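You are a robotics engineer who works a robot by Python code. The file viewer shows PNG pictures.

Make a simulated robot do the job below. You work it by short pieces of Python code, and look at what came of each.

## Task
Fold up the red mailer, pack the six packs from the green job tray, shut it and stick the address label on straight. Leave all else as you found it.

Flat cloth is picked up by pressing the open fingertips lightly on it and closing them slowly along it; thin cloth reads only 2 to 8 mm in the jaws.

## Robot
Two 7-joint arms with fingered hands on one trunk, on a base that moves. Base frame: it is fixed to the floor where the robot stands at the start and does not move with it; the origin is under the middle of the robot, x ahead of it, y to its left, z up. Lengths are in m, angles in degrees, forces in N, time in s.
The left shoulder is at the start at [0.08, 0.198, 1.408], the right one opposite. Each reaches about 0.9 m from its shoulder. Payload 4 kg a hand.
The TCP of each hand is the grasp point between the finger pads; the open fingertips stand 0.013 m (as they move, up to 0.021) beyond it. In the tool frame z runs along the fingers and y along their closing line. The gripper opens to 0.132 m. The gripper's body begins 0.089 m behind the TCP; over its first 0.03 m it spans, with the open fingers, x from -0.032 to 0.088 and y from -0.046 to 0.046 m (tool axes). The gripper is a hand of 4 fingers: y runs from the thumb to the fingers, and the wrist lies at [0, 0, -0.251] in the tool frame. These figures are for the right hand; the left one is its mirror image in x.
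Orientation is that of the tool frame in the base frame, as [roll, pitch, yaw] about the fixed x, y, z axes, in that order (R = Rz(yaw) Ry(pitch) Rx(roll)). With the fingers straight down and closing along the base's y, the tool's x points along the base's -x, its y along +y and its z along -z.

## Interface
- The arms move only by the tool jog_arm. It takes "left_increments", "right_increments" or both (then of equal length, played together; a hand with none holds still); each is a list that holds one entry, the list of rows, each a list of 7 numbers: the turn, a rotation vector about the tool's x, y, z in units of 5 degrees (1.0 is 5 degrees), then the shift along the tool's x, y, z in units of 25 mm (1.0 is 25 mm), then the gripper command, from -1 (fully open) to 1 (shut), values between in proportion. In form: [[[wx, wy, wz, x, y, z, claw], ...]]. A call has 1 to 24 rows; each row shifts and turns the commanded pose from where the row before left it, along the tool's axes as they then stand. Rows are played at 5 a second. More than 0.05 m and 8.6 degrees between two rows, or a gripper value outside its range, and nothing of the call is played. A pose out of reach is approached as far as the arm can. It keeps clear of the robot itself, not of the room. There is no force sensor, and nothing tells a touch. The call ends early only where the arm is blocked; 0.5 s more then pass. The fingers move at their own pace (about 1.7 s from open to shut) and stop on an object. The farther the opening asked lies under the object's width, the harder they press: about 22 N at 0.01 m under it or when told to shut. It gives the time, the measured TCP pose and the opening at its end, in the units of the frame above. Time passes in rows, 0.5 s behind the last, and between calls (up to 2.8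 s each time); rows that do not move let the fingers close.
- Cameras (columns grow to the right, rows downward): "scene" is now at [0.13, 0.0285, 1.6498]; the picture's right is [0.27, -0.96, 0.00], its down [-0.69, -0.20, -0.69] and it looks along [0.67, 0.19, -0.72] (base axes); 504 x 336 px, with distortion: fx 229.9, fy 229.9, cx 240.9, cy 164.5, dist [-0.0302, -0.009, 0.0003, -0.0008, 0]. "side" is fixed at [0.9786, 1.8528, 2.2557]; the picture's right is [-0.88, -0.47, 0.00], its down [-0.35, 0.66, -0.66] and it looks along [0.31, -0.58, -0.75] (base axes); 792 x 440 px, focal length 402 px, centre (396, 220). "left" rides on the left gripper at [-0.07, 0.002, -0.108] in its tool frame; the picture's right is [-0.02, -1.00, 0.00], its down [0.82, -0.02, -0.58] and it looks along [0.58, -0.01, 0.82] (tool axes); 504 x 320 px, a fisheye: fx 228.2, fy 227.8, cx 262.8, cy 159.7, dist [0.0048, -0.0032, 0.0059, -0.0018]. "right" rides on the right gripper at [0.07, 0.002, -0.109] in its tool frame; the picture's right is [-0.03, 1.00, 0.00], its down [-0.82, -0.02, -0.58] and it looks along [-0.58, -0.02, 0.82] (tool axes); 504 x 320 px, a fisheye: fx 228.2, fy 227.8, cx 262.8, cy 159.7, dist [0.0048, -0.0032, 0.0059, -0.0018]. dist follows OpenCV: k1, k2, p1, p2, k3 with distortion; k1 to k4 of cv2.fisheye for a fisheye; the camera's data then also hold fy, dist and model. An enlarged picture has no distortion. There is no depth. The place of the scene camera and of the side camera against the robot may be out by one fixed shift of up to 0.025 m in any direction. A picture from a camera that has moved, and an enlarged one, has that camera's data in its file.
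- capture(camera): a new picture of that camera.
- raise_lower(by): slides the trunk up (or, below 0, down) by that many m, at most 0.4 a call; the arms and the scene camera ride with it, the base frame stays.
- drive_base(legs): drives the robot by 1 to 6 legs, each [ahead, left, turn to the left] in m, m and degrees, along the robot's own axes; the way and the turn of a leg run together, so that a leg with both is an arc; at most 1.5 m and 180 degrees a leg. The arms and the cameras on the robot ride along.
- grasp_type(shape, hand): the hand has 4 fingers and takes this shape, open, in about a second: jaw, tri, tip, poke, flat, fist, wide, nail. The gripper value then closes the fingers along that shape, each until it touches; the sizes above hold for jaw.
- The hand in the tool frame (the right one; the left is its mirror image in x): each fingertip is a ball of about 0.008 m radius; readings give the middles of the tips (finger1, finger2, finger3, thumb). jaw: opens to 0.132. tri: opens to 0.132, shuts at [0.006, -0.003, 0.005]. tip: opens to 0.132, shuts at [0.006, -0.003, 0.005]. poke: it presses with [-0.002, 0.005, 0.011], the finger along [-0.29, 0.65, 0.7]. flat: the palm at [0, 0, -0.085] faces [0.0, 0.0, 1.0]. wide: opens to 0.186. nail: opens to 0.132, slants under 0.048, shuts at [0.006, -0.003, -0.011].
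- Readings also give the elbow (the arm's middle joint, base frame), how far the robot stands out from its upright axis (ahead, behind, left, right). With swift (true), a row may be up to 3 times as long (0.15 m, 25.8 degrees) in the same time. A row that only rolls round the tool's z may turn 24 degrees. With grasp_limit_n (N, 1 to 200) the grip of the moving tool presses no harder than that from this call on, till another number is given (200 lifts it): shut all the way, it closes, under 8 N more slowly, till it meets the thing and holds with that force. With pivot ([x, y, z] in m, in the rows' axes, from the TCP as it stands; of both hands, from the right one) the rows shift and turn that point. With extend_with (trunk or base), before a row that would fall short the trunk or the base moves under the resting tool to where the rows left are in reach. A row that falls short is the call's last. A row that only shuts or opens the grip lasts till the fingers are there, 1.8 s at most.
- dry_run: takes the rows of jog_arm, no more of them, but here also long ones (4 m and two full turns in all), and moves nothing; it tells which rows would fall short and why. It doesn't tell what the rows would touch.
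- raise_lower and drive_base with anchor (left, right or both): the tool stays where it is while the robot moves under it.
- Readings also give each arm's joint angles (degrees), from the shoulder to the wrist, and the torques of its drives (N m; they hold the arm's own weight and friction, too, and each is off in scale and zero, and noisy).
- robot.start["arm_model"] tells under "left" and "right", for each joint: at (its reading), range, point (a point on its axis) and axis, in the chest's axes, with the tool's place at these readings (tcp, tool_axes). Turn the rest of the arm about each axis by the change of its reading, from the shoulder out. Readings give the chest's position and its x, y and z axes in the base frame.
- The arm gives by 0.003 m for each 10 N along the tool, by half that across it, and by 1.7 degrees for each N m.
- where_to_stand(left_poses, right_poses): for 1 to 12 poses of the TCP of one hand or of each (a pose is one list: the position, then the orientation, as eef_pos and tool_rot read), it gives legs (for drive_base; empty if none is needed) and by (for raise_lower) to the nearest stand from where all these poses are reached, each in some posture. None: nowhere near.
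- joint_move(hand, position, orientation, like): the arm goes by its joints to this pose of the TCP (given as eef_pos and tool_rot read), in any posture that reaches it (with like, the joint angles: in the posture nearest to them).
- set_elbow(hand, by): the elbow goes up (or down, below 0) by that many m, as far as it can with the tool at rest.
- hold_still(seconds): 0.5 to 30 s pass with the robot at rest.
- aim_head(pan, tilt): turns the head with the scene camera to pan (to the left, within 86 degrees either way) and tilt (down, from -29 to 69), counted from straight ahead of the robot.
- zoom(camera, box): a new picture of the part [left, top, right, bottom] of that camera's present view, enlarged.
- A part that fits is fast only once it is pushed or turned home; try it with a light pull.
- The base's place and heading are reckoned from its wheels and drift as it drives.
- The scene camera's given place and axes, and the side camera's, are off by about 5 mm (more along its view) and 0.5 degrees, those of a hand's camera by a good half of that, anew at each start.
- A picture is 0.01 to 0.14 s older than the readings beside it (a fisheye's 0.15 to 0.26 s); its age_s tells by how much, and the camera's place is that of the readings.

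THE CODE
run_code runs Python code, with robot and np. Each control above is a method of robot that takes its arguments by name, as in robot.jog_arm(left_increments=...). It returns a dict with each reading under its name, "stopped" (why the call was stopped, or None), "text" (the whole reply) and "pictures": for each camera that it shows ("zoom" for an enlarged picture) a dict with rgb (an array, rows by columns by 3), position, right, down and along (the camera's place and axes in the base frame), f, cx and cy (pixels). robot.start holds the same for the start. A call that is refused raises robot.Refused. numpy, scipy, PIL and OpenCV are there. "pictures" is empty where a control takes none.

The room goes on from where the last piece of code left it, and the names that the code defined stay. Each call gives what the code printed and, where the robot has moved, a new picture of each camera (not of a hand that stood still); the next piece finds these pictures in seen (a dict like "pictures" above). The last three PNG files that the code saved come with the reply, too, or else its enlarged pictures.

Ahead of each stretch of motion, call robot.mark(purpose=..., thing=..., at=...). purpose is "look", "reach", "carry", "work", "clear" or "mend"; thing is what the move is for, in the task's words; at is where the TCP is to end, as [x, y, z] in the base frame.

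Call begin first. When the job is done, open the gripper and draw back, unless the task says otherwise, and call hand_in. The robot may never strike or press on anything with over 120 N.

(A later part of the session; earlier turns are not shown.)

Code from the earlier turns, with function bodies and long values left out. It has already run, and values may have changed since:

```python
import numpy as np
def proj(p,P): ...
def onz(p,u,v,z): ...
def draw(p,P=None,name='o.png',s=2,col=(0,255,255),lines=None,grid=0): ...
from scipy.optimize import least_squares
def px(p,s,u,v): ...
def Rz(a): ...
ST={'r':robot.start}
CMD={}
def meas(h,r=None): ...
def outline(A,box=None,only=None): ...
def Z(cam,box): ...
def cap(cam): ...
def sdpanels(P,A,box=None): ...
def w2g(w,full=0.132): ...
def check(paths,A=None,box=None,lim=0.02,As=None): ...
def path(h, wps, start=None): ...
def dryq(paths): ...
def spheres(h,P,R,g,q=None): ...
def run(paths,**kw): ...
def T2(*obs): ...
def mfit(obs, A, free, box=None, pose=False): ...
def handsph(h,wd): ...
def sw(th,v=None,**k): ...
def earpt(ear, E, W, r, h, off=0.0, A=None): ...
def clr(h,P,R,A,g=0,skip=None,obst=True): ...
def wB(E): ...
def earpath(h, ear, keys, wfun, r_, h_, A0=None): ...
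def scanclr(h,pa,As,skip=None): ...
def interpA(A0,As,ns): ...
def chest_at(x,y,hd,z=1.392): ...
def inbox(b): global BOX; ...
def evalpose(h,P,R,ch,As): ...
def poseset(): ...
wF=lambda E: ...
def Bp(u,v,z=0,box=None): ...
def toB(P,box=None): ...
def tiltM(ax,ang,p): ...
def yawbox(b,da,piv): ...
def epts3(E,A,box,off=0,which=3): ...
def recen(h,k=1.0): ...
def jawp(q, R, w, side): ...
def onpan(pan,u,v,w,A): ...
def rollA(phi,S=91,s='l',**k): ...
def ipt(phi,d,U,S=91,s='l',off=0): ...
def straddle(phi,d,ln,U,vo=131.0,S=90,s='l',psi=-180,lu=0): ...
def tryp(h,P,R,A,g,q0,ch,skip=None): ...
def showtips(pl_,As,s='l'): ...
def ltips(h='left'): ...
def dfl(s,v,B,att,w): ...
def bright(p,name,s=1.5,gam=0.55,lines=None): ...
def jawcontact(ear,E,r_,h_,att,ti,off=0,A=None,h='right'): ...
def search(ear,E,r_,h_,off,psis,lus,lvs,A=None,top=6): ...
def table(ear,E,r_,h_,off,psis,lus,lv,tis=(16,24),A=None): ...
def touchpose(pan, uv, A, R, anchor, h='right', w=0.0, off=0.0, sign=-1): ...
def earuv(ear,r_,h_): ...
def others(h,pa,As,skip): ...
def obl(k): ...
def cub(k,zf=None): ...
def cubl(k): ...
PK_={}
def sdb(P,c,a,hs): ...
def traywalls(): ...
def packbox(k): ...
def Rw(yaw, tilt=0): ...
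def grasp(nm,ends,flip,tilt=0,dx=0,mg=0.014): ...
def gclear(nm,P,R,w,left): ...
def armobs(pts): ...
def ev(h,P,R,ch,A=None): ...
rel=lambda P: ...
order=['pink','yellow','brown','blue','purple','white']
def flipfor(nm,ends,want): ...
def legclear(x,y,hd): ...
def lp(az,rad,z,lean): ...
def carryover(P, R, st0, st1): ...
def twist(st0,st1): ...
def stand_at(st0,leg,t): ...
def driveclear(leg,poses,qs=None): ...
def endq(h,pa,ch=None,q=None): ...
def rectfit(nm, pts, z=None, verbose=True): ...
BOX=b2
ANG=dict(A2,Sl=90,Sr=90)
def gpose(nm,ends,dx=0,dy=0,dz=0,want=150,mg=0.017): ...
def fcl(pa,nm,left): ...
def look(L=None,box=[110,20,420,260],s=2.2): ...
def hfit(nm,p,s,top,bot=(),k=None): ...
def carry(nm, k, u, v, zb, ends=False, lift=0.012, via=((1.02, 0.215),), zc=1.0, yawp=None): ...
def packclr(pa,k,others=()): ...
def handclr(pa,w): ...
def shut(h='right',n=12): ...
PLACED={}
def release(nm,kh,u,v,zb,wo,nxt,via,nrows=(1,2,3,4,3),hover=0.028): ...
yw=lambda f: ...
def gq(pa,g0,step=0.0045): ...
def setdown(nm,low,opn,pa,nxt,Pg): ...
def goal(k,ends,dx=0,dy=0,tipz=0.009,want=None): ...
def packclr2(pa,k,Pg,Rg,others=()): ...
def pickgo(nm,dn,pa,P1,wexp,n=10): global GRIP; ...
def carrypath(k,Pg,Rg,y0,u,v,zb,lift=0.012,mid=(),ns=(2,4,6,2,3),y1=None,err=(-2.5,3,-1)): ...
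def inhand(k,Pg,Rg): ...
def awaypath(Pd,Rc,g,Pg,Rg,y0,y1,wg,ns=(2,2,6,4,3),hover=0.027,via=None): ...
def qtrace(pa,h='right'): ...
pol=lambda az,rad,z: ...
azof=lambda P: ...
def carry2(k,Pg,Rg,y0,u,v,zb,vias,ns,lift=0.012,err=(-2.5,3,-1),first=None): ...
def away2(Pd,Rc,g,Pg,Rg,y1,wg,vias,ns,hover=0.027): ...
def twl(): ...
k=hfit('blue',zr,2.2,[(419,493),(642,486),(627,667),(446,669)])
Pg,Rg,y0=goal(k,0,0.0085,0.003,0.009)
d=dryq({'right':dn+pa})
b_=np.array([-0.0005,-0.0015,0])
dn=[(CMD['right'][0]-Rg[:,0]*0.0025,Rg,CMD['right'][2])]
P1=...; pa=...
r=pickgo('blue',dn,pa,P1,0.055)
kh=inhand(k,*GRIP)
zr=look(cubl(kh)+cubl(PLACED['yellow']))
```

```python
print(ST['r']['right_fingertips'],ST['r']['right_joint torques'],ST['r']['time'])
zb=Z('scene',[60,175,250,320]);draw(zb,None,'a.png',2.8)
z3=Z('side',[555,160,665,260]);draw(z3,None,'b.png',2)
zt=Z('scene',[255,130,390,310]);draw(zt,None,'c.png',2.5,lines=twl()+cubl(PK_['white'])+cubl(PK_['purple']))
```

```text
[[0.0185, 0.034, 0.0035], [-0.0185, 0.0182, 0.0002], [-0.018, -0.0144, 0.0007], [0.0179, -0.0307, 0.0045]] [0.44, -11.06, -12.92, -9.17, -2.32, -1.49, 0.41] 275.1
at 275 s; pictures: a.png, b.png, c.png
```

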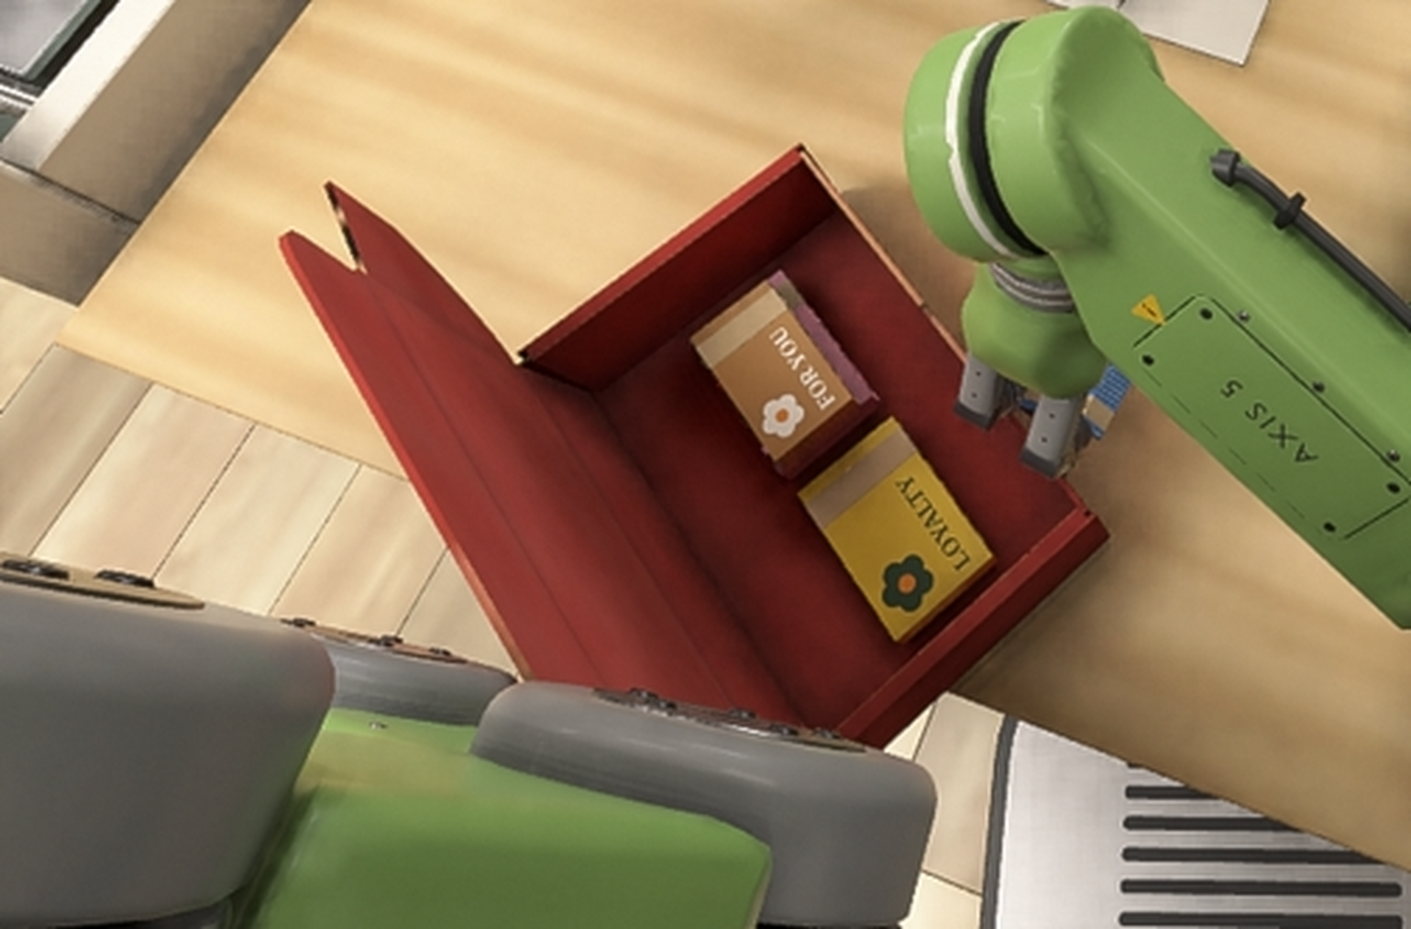

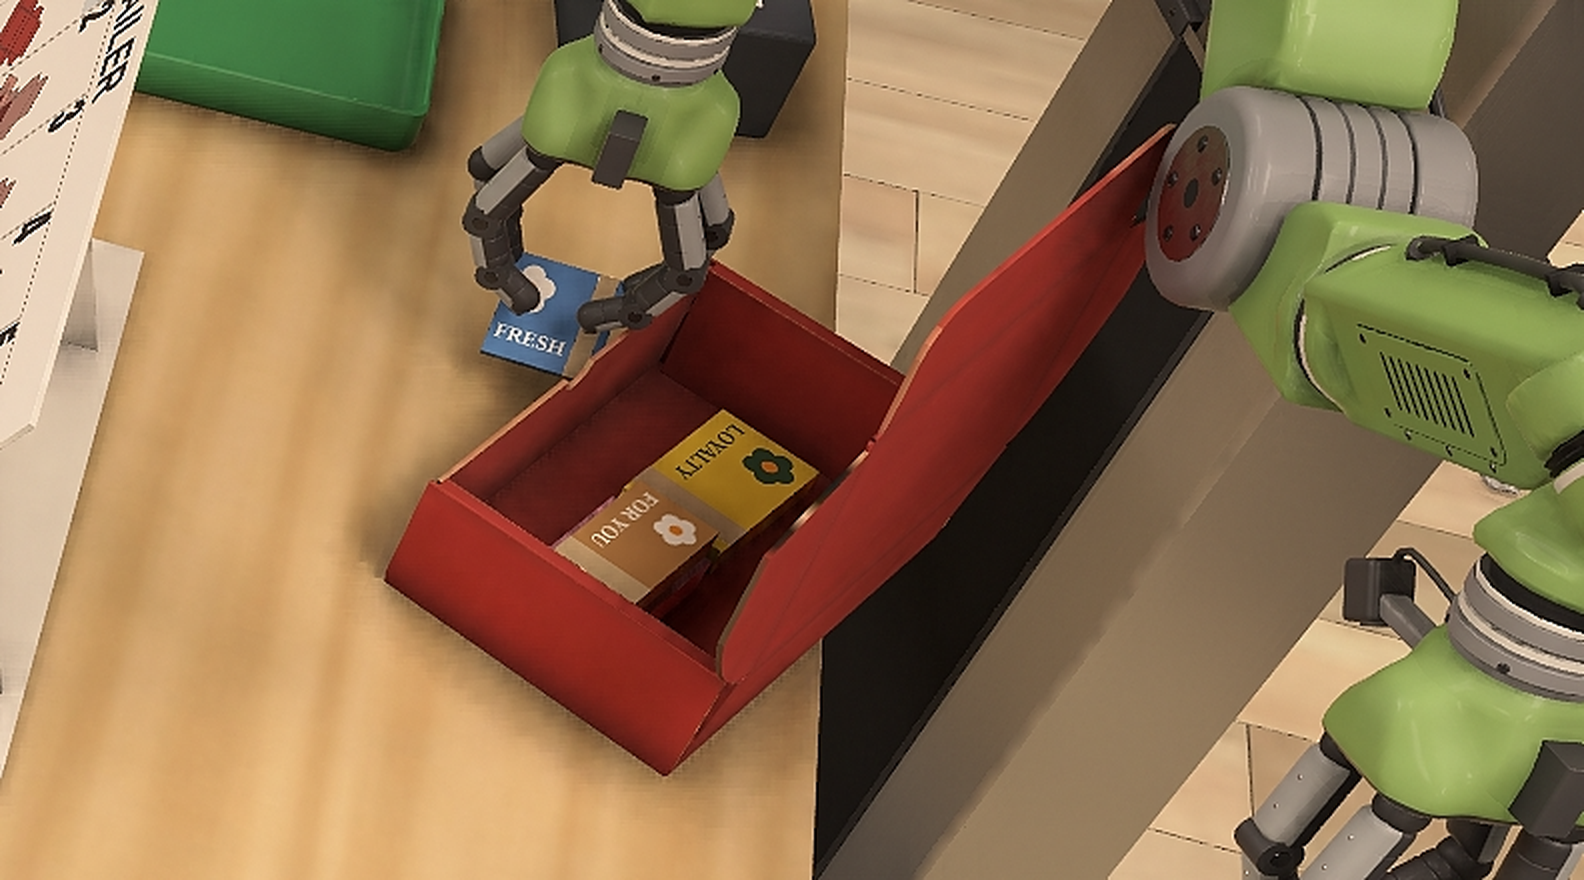

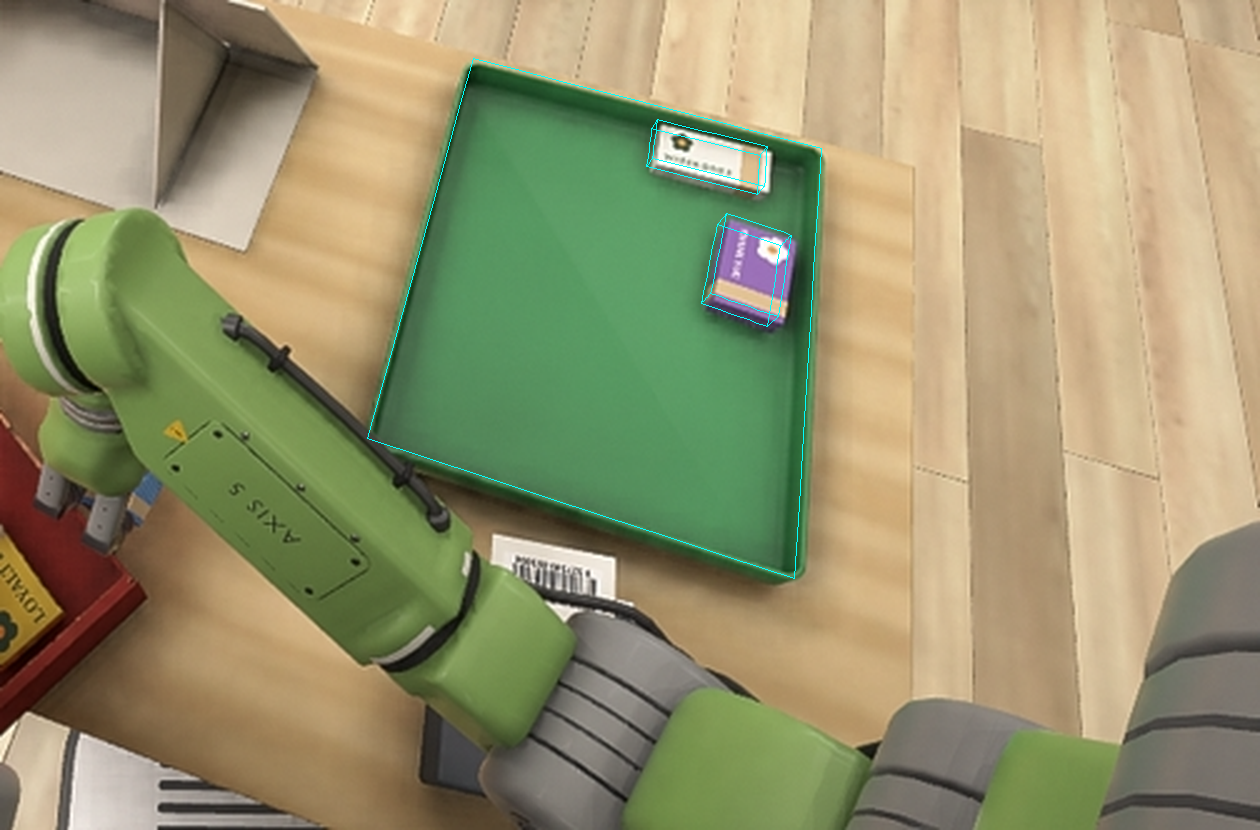

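```python
pr=cap('right')
b0={'O':np.array([0.735,0.37,0.8821]),'a':-28.}
obs=[(zb,2.8,'F',(152.5,118.5),(802,146)),(zb,2.8,'Rl',(-76.5,194),(522,350)),(zb,2.8,'Rr',(76.5,-194),(1094,519)),(zb,2.8,'base',(80,-120.5),(1110,537)),(zb,2.8,'Dl',(-278,174.5),(328,183)),(zb,2.8,'base',(80,114),(838,207)),
(z3,2,'base',(80,120.5),(385,579)),(z3,2,'base',(-80,120.5),(666,775)),(z3,2,'Sl',(80,194),(432,484)),(z3,2,'Sl',(-80,194),(722,684)),(z3,2,'F',(152.5,-118.5),(712,261)),(z3,2,'F',(152.5,118.5),(440,478)),(z3,2,'L',(-308,110.5),(874,441)),
(zr,2.2,'base',(80,-120.5),(766,338)),(zr,2.2,'F',(152.5,118.5),(497,1010)),(zr,2.2,'base',(80,120.5),(495,848)),(zr,2.2,'F',(152.5,-118.5),(920,436))]
A2,b2=mfit(obs,ANG,['F','L'],box=b0,pose=True)
A2,b2=mfit(obs,A2,['F','L'],box=b2,pose=True);print(b2)
L=outline(A2,box=b2,only=['base','F','B','Sl','Sr','L','T','Dl','Dr'])
draw(zb,None,'a.png',2.4,lines=L);draw(z3,None,'b.png',1.6,lines=L);draw(zr,None,'c.png',2,lines=L)
E=np.array([onz(*px(zb,2.8,*c),0.8794) for c in((57,343),(410,483),(950,692),(1400,868))]+[onz(*px(z3,2,*c),0.8794) for c in((846,20),(836,360),(822,660),(815,860))]);print(np.round(E,3))
with inbox(b2):
    print(np.round(toB(E)));print(ltips('right'))
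    print({k_:round(v) for k_,v in clr('right',*meas('right'),A2,w2g(0.05)).items() if v<40})
    X,rr,nm=spheres('left',*meas('left'),1,np.array(ST['r']['left_joint angles']));print({k_:round((d-rr).min()*1000) for k_,d in sdpanels(X,A2).items() if (d-rr).min()<0.1})
```

```text
[-23.   42.    5.4] {'F': 90.6, 'L': 13.1} [ 2.6  1.4  4.2 -1.1 -2.1 -0.6 -0.  -1.1  2.7 -0.7  5.3 -2.4  1.7  2.4  2.3  2.4  1.5  1.3  3.5  0.2 -0.4  3.8 -0.8  4.4  0.2  4.4 -0.6 -0.9 -1.4
 -1.5 -1.3 -1.  -0.4 -1.2]
[-0.  0. -0.] {'F': 90.6, 'L': 13.1} [ 2.6  1.4  4.2 -1.1 -2.2 -0.6 -0.  -1.1  2.7 -0.7  5.3 -2.4  1.7  2.4  2.3  2.4  1.5  1.3  3.5  0.3 -0.4  3.8 -0.9  4.4  0.2  4.4 -0.6 -0.9 -1.4
 -1.5 -1.3 -1.  -0.4 -1.2]
{'O': array([0.7344, 0.4179, 0.8821]), 'a': -22.578323949674147}
[[ 0.603  0.834  0.879]
 [ 0.63   0.612  0.879]
 [ 0.668  0.312  0.879]
 [ 0.695  0.091  0.879]
 [ 0.717 -0.062  0.879]
 [ 0.68   0.228  0.879]
 [ 0.654  0.447  0.879]
 [ 0.638  0.575  0.879]]
[[-281.  334.   -3.]
 [-171.  139.   -3.]
 [ -21. -123.   -3.]
 [  90. -317.   -3.]
 [ 168. -450.   -3.]
 [  22. -196.   -3.]
 [ -85.   -4.   -3.]
 [-150.  108.   -3.]]
[[ 99.5 -83.6  61.6]
 [100.8 -43.5  65.5]
 [131.2 -31.9  63. ]
 [159.2 -59.2  56.6]]
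{'F': -6, 'FEr': 25, 'Sr': 27, 'Rr': 23, 'Ir': 23}
{'L': 33, 'T': 0, 'Dr': 47}
at 275 s; pictures: a.png, b.png, c.png
```

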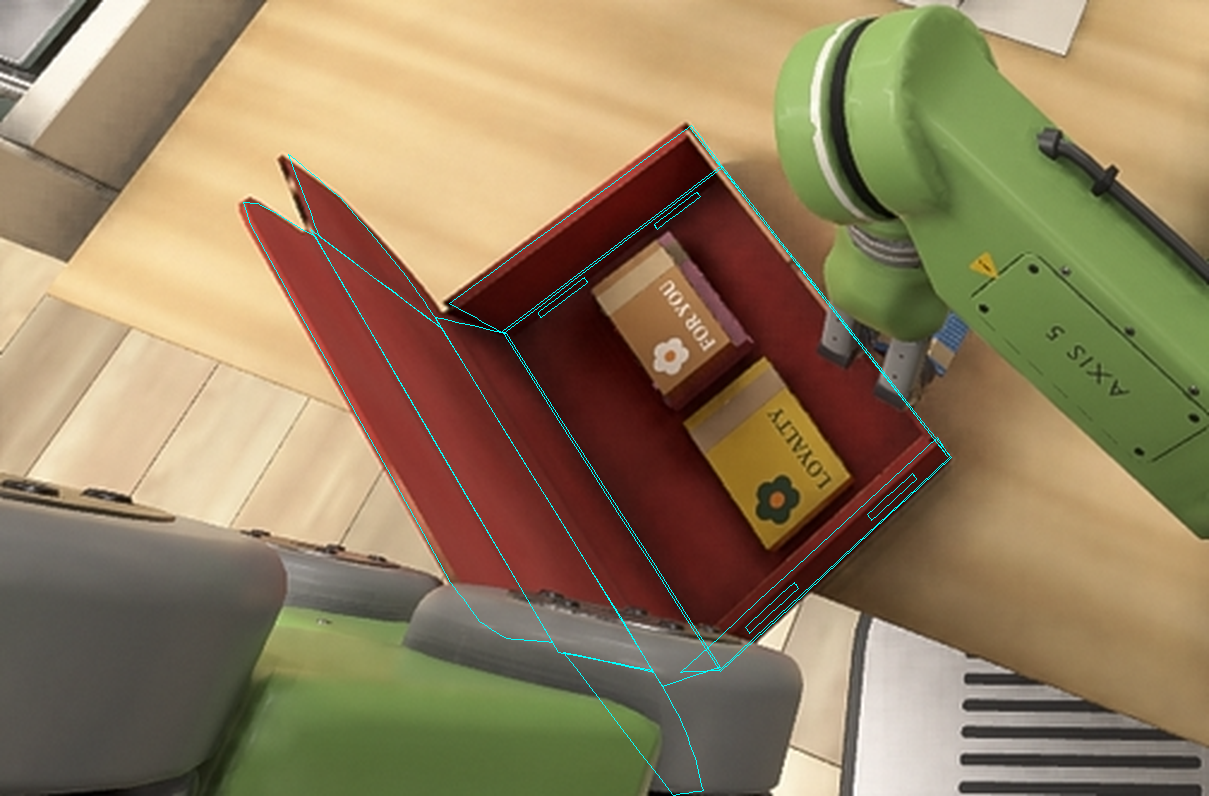

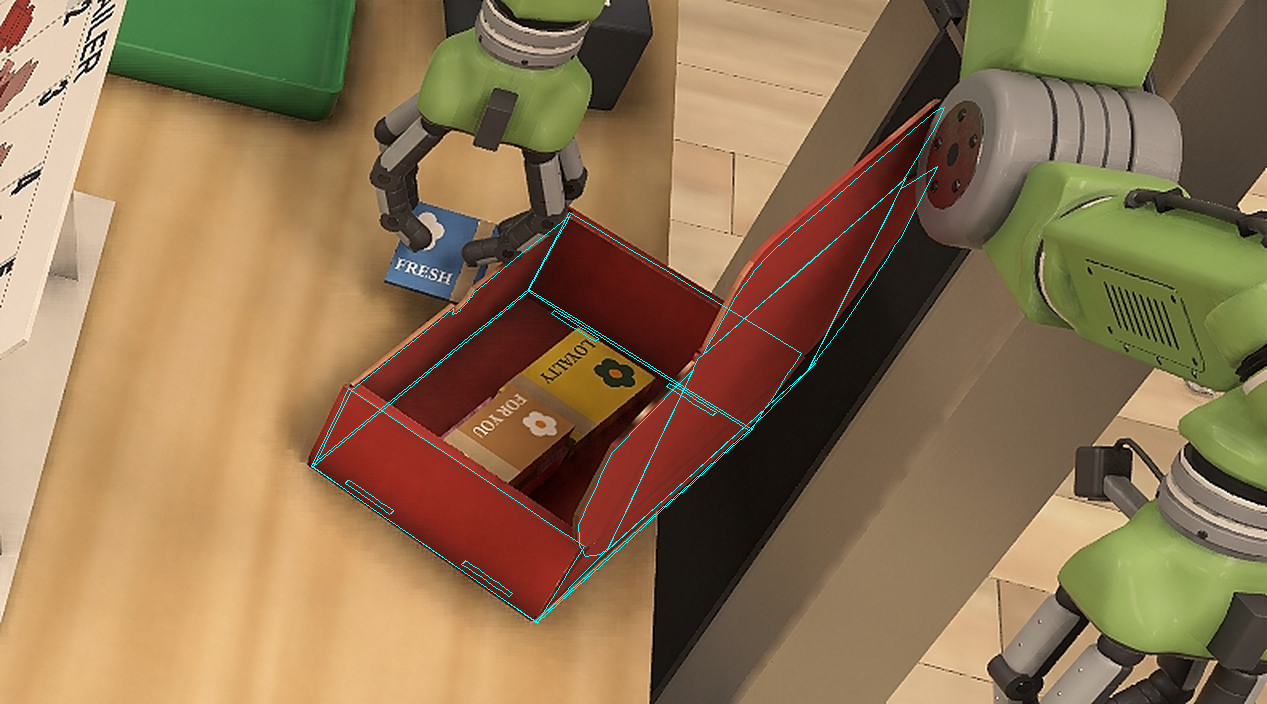

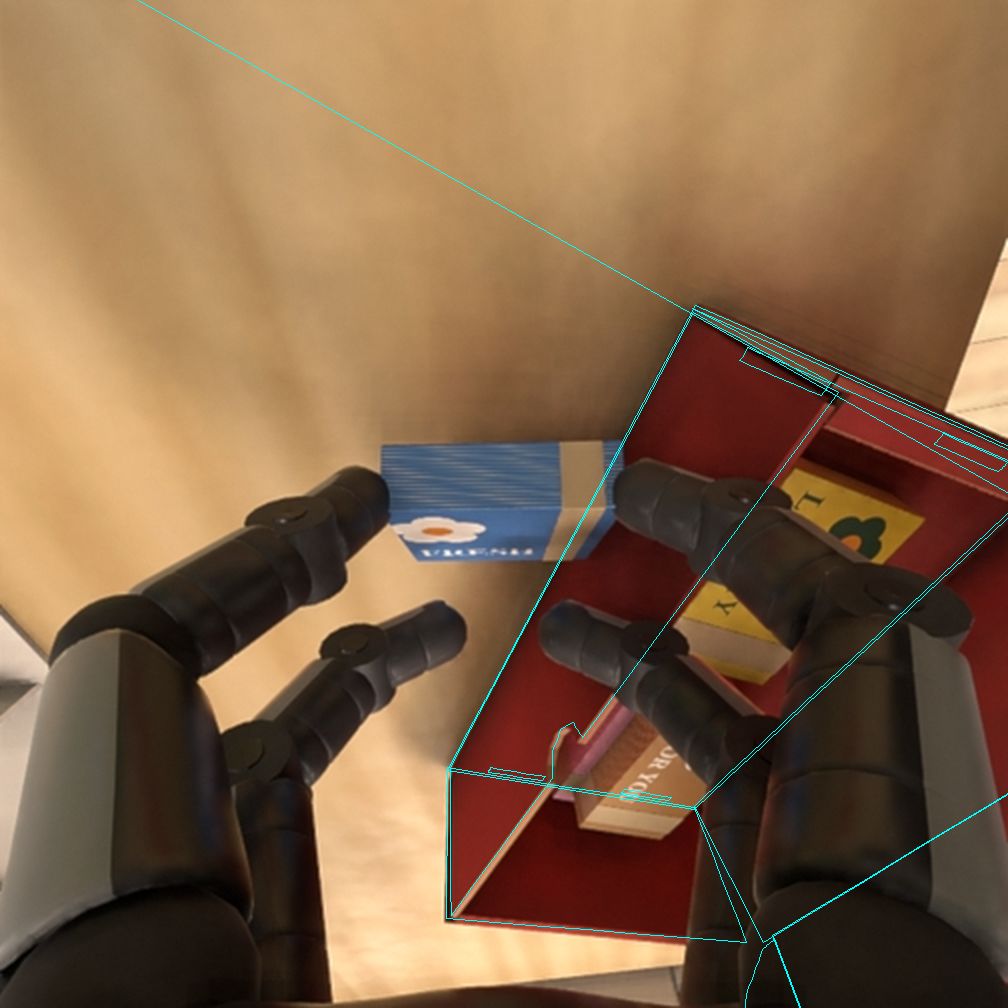

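```python
BOX_pack=dict(BOX);ANG_pack=dict(ANG)
def movebox(b):
    global BOX
    for n,k_ in PLACED.items():
        q=toB([k_['x'],k_['y'],k_['z']]);P=Bp(*q,box=b);PLACED[n]=dict(k_,x=P[0],y=P[1],z=P[2],t=k_['t']+b['a']-BOX['a'])
    BOX=b
movebox(b2);ANG=A2
Pc,Rc,_=CMD['right'];eu=Rz(BOX['a'])[:,0]
pa=path('right',[(Pc+[0,0,0.021]+eu*0.003,Rc,1,3),(Pc+[0,0,0.031]+eu*0.03,Rc,1,3)])
robot.mark(purpose='mend',thing='blue pack',at=[float(a) for a in pa[-1][0]])
r=run({'right':pa});print(r['right_fingertips'],r['right_joint torques'])
L=outline(ANG,only=['base','F','B','Sl','Sr','L','T','Dl','Dr'])
zr=look(L);zb=Z('scene',[60,175,250,320]);draw(zb,None,'b.png',2.4,lines=L);z3=Z('side',[555,160,665,260]);draw(z3,None,'c.png',2,lines=L)
```

```text
right B [157.2 -60.8  74. ] err [-1.2 -0.7  0.8] [-0.1 -0.1 -0.1] w 0.0418 q [-50.3, -13.1, 30.0, 97.4, 116.6, 151.7, 13.1] elb [ 198. -351.  235.]
[[0.0185, 0.034, 0.0035], [-0.0183, 0.0145, 0.0012], [-0.0185, -0.0139, 0.0008], [0.0179, -0.0307, 0.0045]] [0.17, 4.78, 10.09, 5.98, -0.22, 0.03, 0.37]
at 277 s; pictures: scene, right, left, side, a.png, b.png, c.png
```

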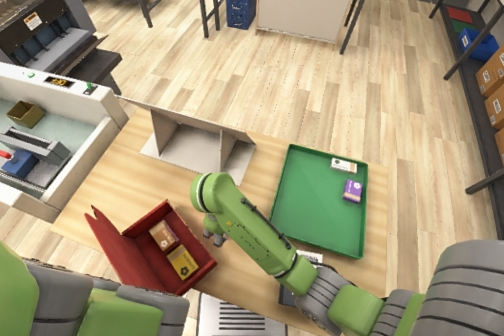

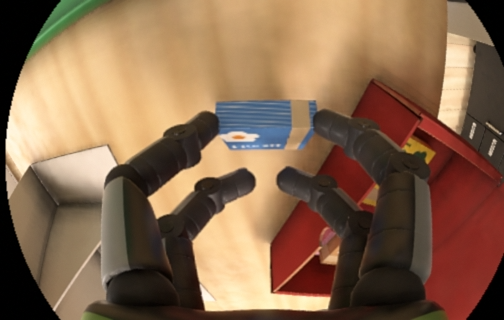

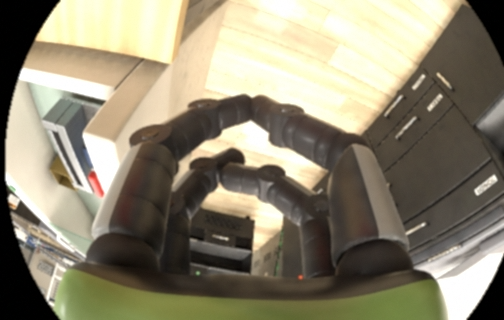

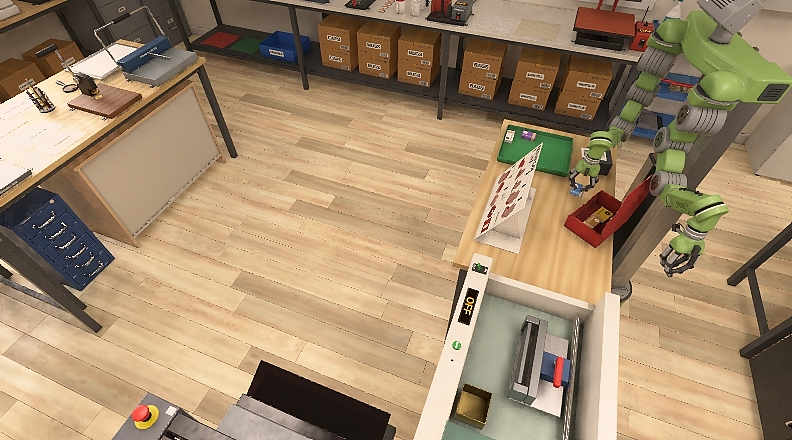

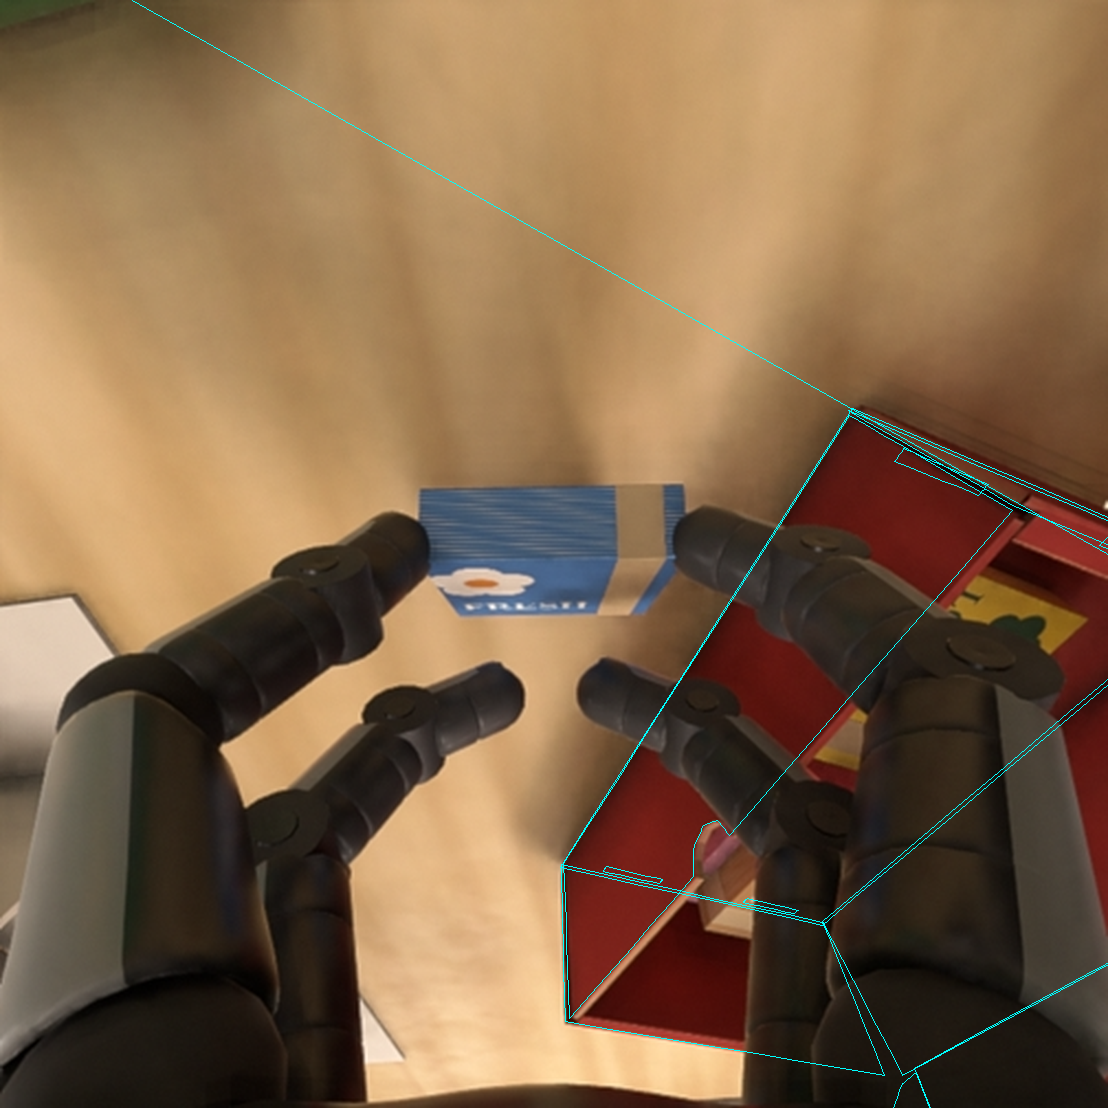

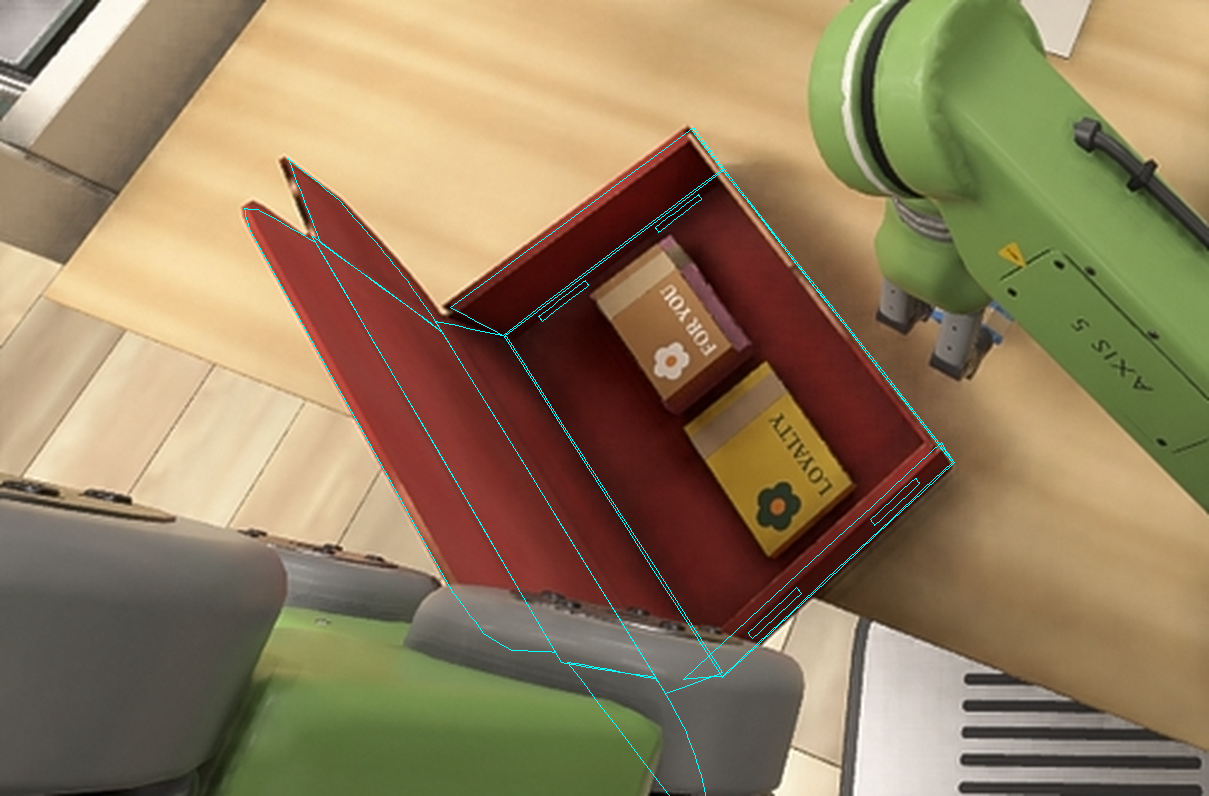

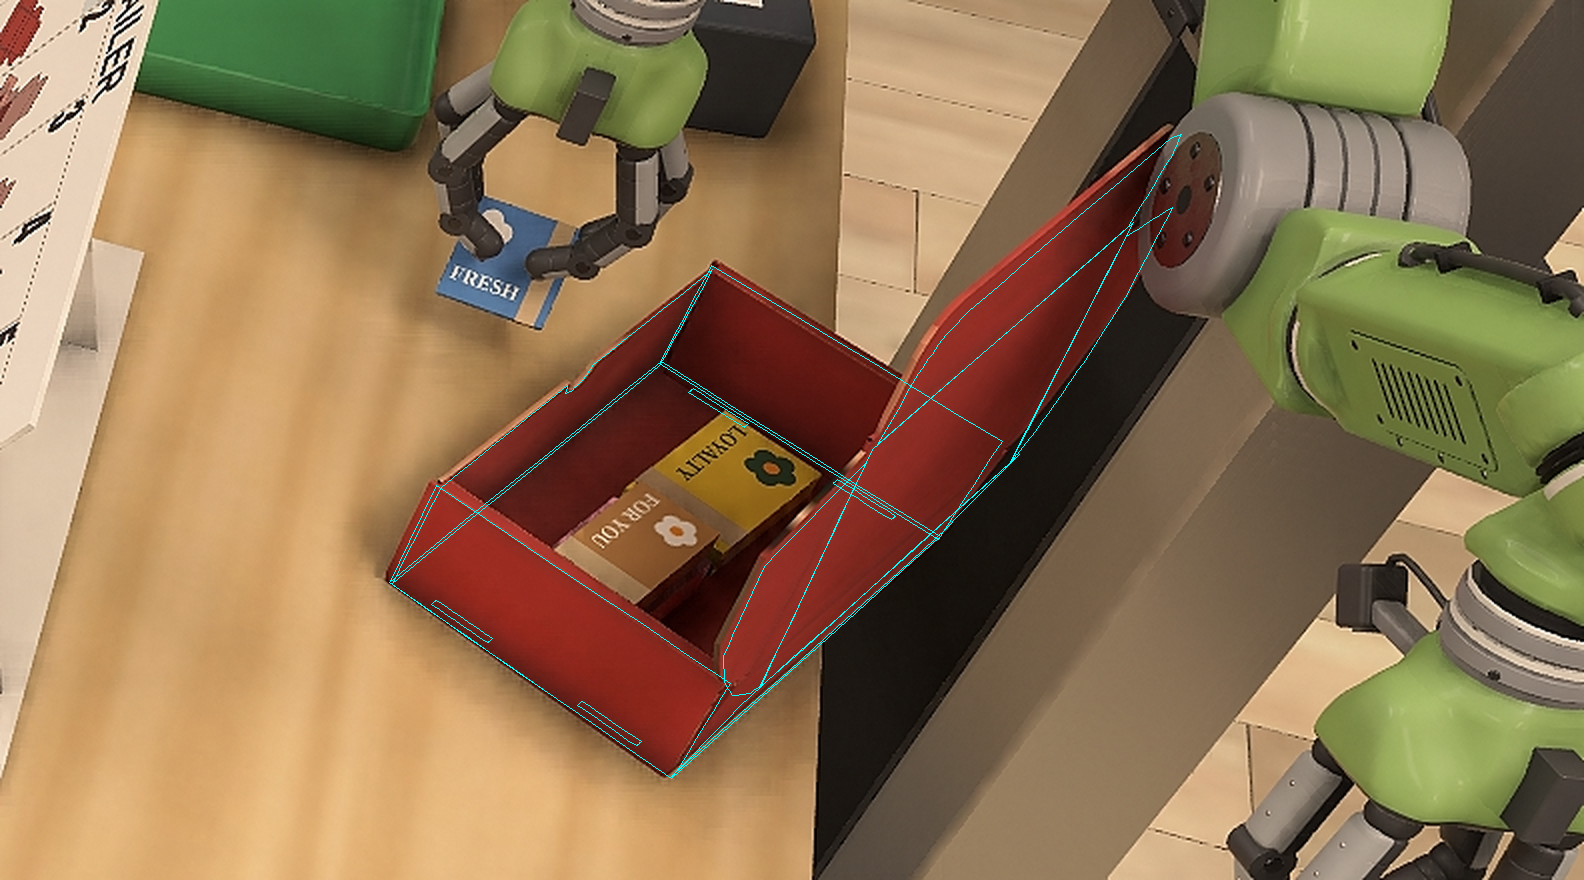

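```python
P0,R0=meas('right')
def hang(v):
    # tool frame, mm: origin = middle of the gripped end's top-face edge; l along the pack, n toward its underside
    th=np.radians(v[3]);l=np.array([-np.sin(th),0,np.cos(th)]);n=np.array([np.cos(th),0,np.sin(th)]);y=np.array([0,1,0.]);O=np.array(v[:3])
    f=lambda a,s,c:O+l*a*54.5+y*s*27.8+n*c*15.2
    return f
ob=[((0,-1,1),(420,490)),((0,1,1),(684,485)),((1,-1,0),(460,616)),((1,1,0),(644,613)),((0,0.5,0),(617,557))]
def res(v):
    f=hang(v);o=[]
    for i,(a,c) in enumerate(ob):
        d=proj(zr,P0+R0@f(*a)/1000)[0]-px(zr,2.2,*c)[1:];o+=list(d) if i<4 else [d[1]]
    return o
s=least_squares(res,[15,0,0,10]);print(np.round(s.x,1),np.round(s.fun,1));f=hang(s.x)
print([np.round(f(*a),1) for a in((1,0,0),(1,0,1),(0,0,1))], [np.round(toB(P0+R0@f(*a)/1000),1) for a in((1,0,0),(1,0,1))])
print(proj(z3,np.array([P0+R0@f(*a)/1000 for a in((1,-1,0),(1,1,0))]))*2)
```

```text
[16.9  4.6  2.7 44.8] [-0.4  0.7 -0.5 -0.1  0.1  0.1  1.  -0.3 -0.5]
[array([-21.5,   4.6,  41.4]), array([-10.7,   4.6,  52.1]), array([27.7,  4.6, 13.4])] [array([145.2, -42.6,  32.6]), array([149.1, -52.6,  21.9])]
[[435.2523 299.1775]
 [542.9747 335.9963]]
at 277 s; pictures: none, as the robot has not moved
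```

```python
recen('right');R1=Rw(180+BOX['a']);ex=R1[:,0]
Pa=Bp(170,-48,53);Pb=Pa+ex*0.013;Pb[2]=Bp(0,0,28)[2]
pa=path('right',[(Pa,R1,1,4),(Pb,R1,1,4)]);pa+=[pa[-1],(Pb,R1,w2g(0.072))]
check({'right':[(P,R,w2g(0.072)) for P,R,g in pa]},lim=0.04);qtrace(pa);print(dryq({'right':pa}))
robot.mark(purpose='mend',thing='blue pack',at=[float(a) for a in Pb])
r=run({'right':pa});print(r['right_fingertips'])
zr=look();z3=Z('side',[555,160,625,220]);draw(z3,None,'c.png',2)
```

```text
10 rows;  {'right': array([-48.,  -8.,  16., 100., 127., 138.,  43.])}
radius/q2 345/-11 349/-9 351/-8 352/-7 351/-7 348/-7 344/-7 339/-8 339/-8 339/-8
every row is in reach
right B [168.6 -58.1  27.3] err [-1.4  2.9 -0.7] [-0.1 -0.1  0.1] w 0.0716 q [-48.0, -7.9, 16.3, 99.4, 127.5, 138.0, 43.0] elb [ 201. -360.  221.]
[[0.018, 0.0444, 0.0044], [-0.0176, 0.0426, 0.0047], [-0.0186, -0.0444, 0.0043], [0.0182, -0.0447, 0.0053]]
at 280 s; pictures: scene, right, side, a.png, c.png
```

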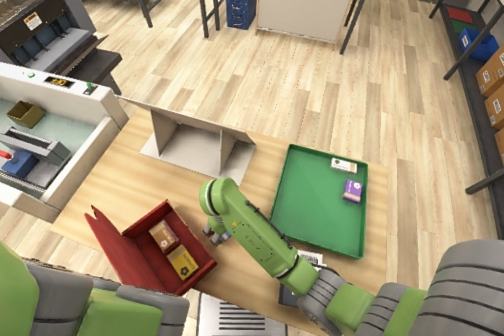

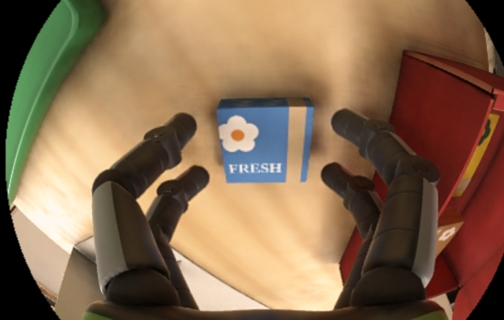

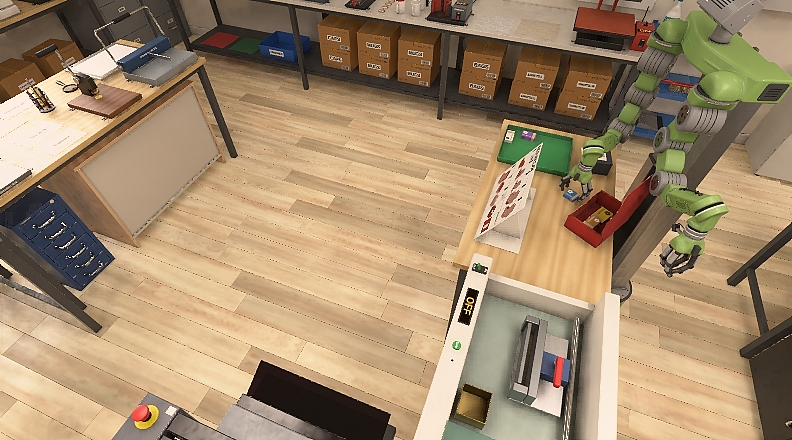

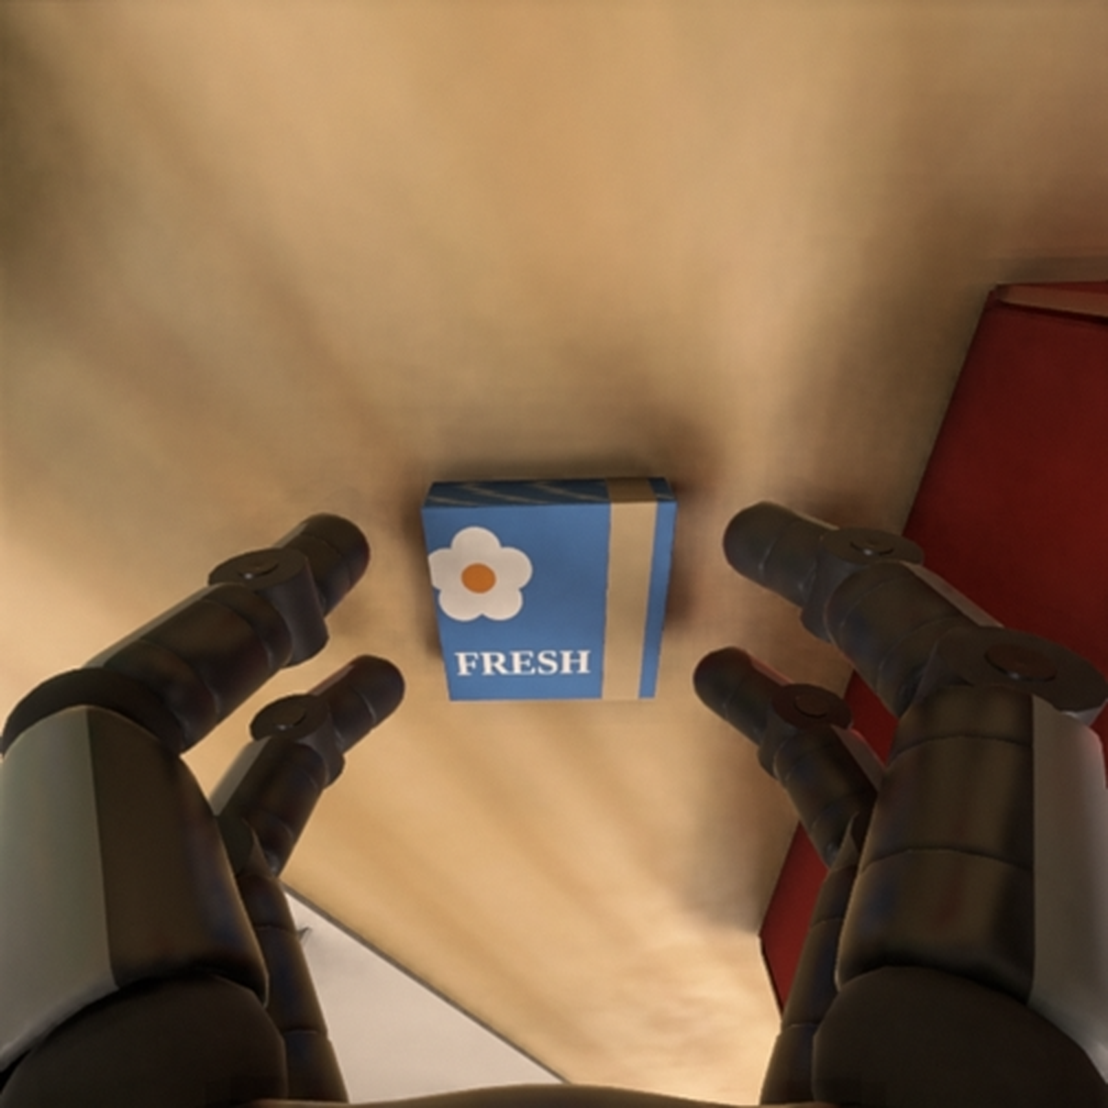

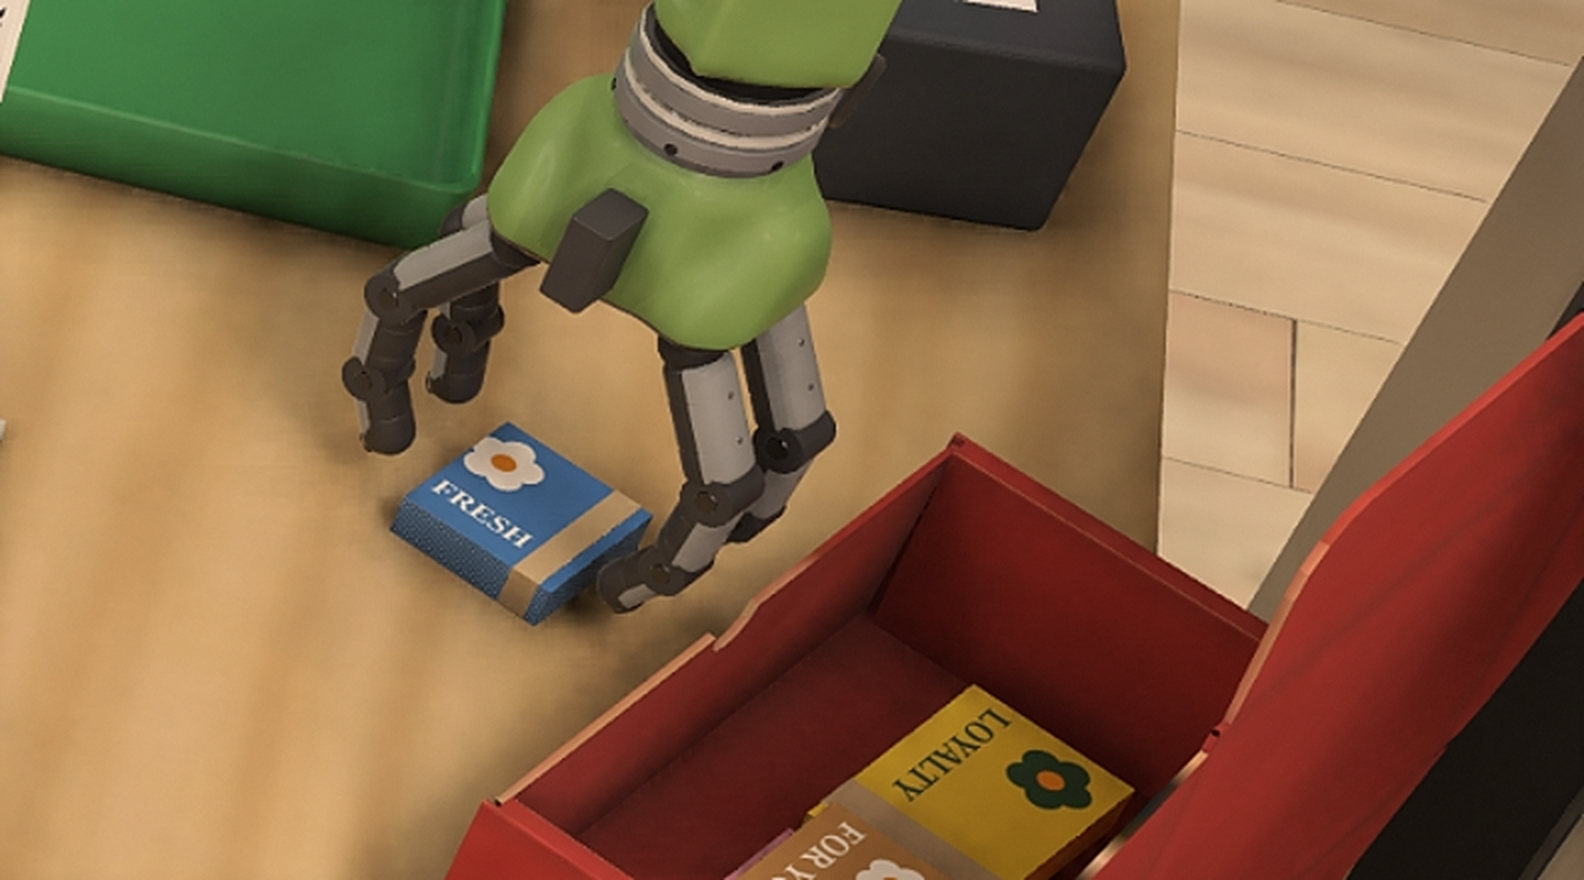

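```python
P0,R0=meas('right');k0=dict(PK_['blue'],a=0.0545,b=0.0556,x=P0[0],y=P0[1],z=0.8797,t=BOX['a']+90)
k=hfit('blue',zr,2.2,[(423,506),(677,501),(655,696),(451,700)],[(433,482),(665,477)],k=k0);print(k, (np.array([k['x'],k['y'],k['z']])-P0)@R0)
z3b=z3;print(T2((zr,2.2,478,578),(z3,2,503,463)),T2((zr,2.2,451,700),(z3,2,404,497)))
```

```text
blue [-1.   2.9 -0.1  0.1] res [-0.6  0.4  0.4  0.3  0.3 -0.5 -0.3 -0.9 -0.1  0.3  0.4  0.2]
{'x': 0.8666677803585476, 'y': 0.30240592261679156, 't': 67.48608463145622, 'a': 0.0545, 'b': 0.0556, 'h': 0.015230361886988095, 'z': 0.8796173713890498} [-0.0023  0.0021  0.0298]
(array([183.8, -67.1,  16.3]), array([0.7, 0.7])) (array([194.7, -30.1,  15.7]), array([1.1, 1.1]))
at 280 s; pictures: none, as the robot has not moved
```

```python
recen('right');Pg,Rg,y0=goal(k,0,0,-0.002,0.0077);dn=path('right',[(Pg,Rg,None,3)])
robot.mark(purpose='reach',thing='blue pack',at=[float(a) for a in Pg])
r=run({'right':dn});print(r['right_joint torques']);w=shut(n=10);GRIP=meas('right')
up=path('right',[(Pg+[0,0,0.03],Rg,1,2),(Bp(150,-52,108),Rg,1,3)])
robot.mark(purpose='carry',thing='blue pack',at=[float(a) for a in Bp(3,-50,30)])
if 0.047<w<0.058:
    r=run({'right':up});print(r['right_fingertips']);kh=inhand(k,*GRIP)
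    zr=look(cubl(kh)+outline(ANG,only=['base','F','Sr','Rr'])+cubl(PLACED['yellow']));zb=Z('scene',[60,175,250,320]);draw(zb,None,'b.png',2.4,lines=outline(ANG,only=['F','B','Sl','Sr','L','T','Dl','Dr'])+cubl(PLACED['yellow'])+cubl(PLACED['brown']))
```

```text
right B [168.3 -55.7  12.7] err [-0.2  0.2  2.5] [0.1 0.  0. ] w 0.0714 q [-48.2, -6.7, 13.8, 98.1, 131.1, 132.8, 46.7] elb [ 199. -362.  219.]
[1.66, 3.78, 6.12, 3.76, -0.07, 0.05, 0.39]
shut None 0.0517 [[17.8, 38.0, 5.1], [-17.7, 36.0, 5.9], [-18.2, -34.8, 4.8], [17.6, -33.3, 6.9]]
right B [150.  -51.2 107.4] err [-0.   0.8 -0.6] [-0.2 -0.   0. ] w 0.0487 q [-51.1, -15.2, 41.3, 91.6, 106.9, 162.7, 25.5] elb [ 193. -338.  249.]
[[0.018, 0.0349, 0.0047], [-0.0182, 0.0343, 0.0054], [-0.018, -0.0306, 0.0052], [0.0182, -0.0314, 0.0049]]
at 284 s; pictures: scene, right, side, a.png, b.png
```

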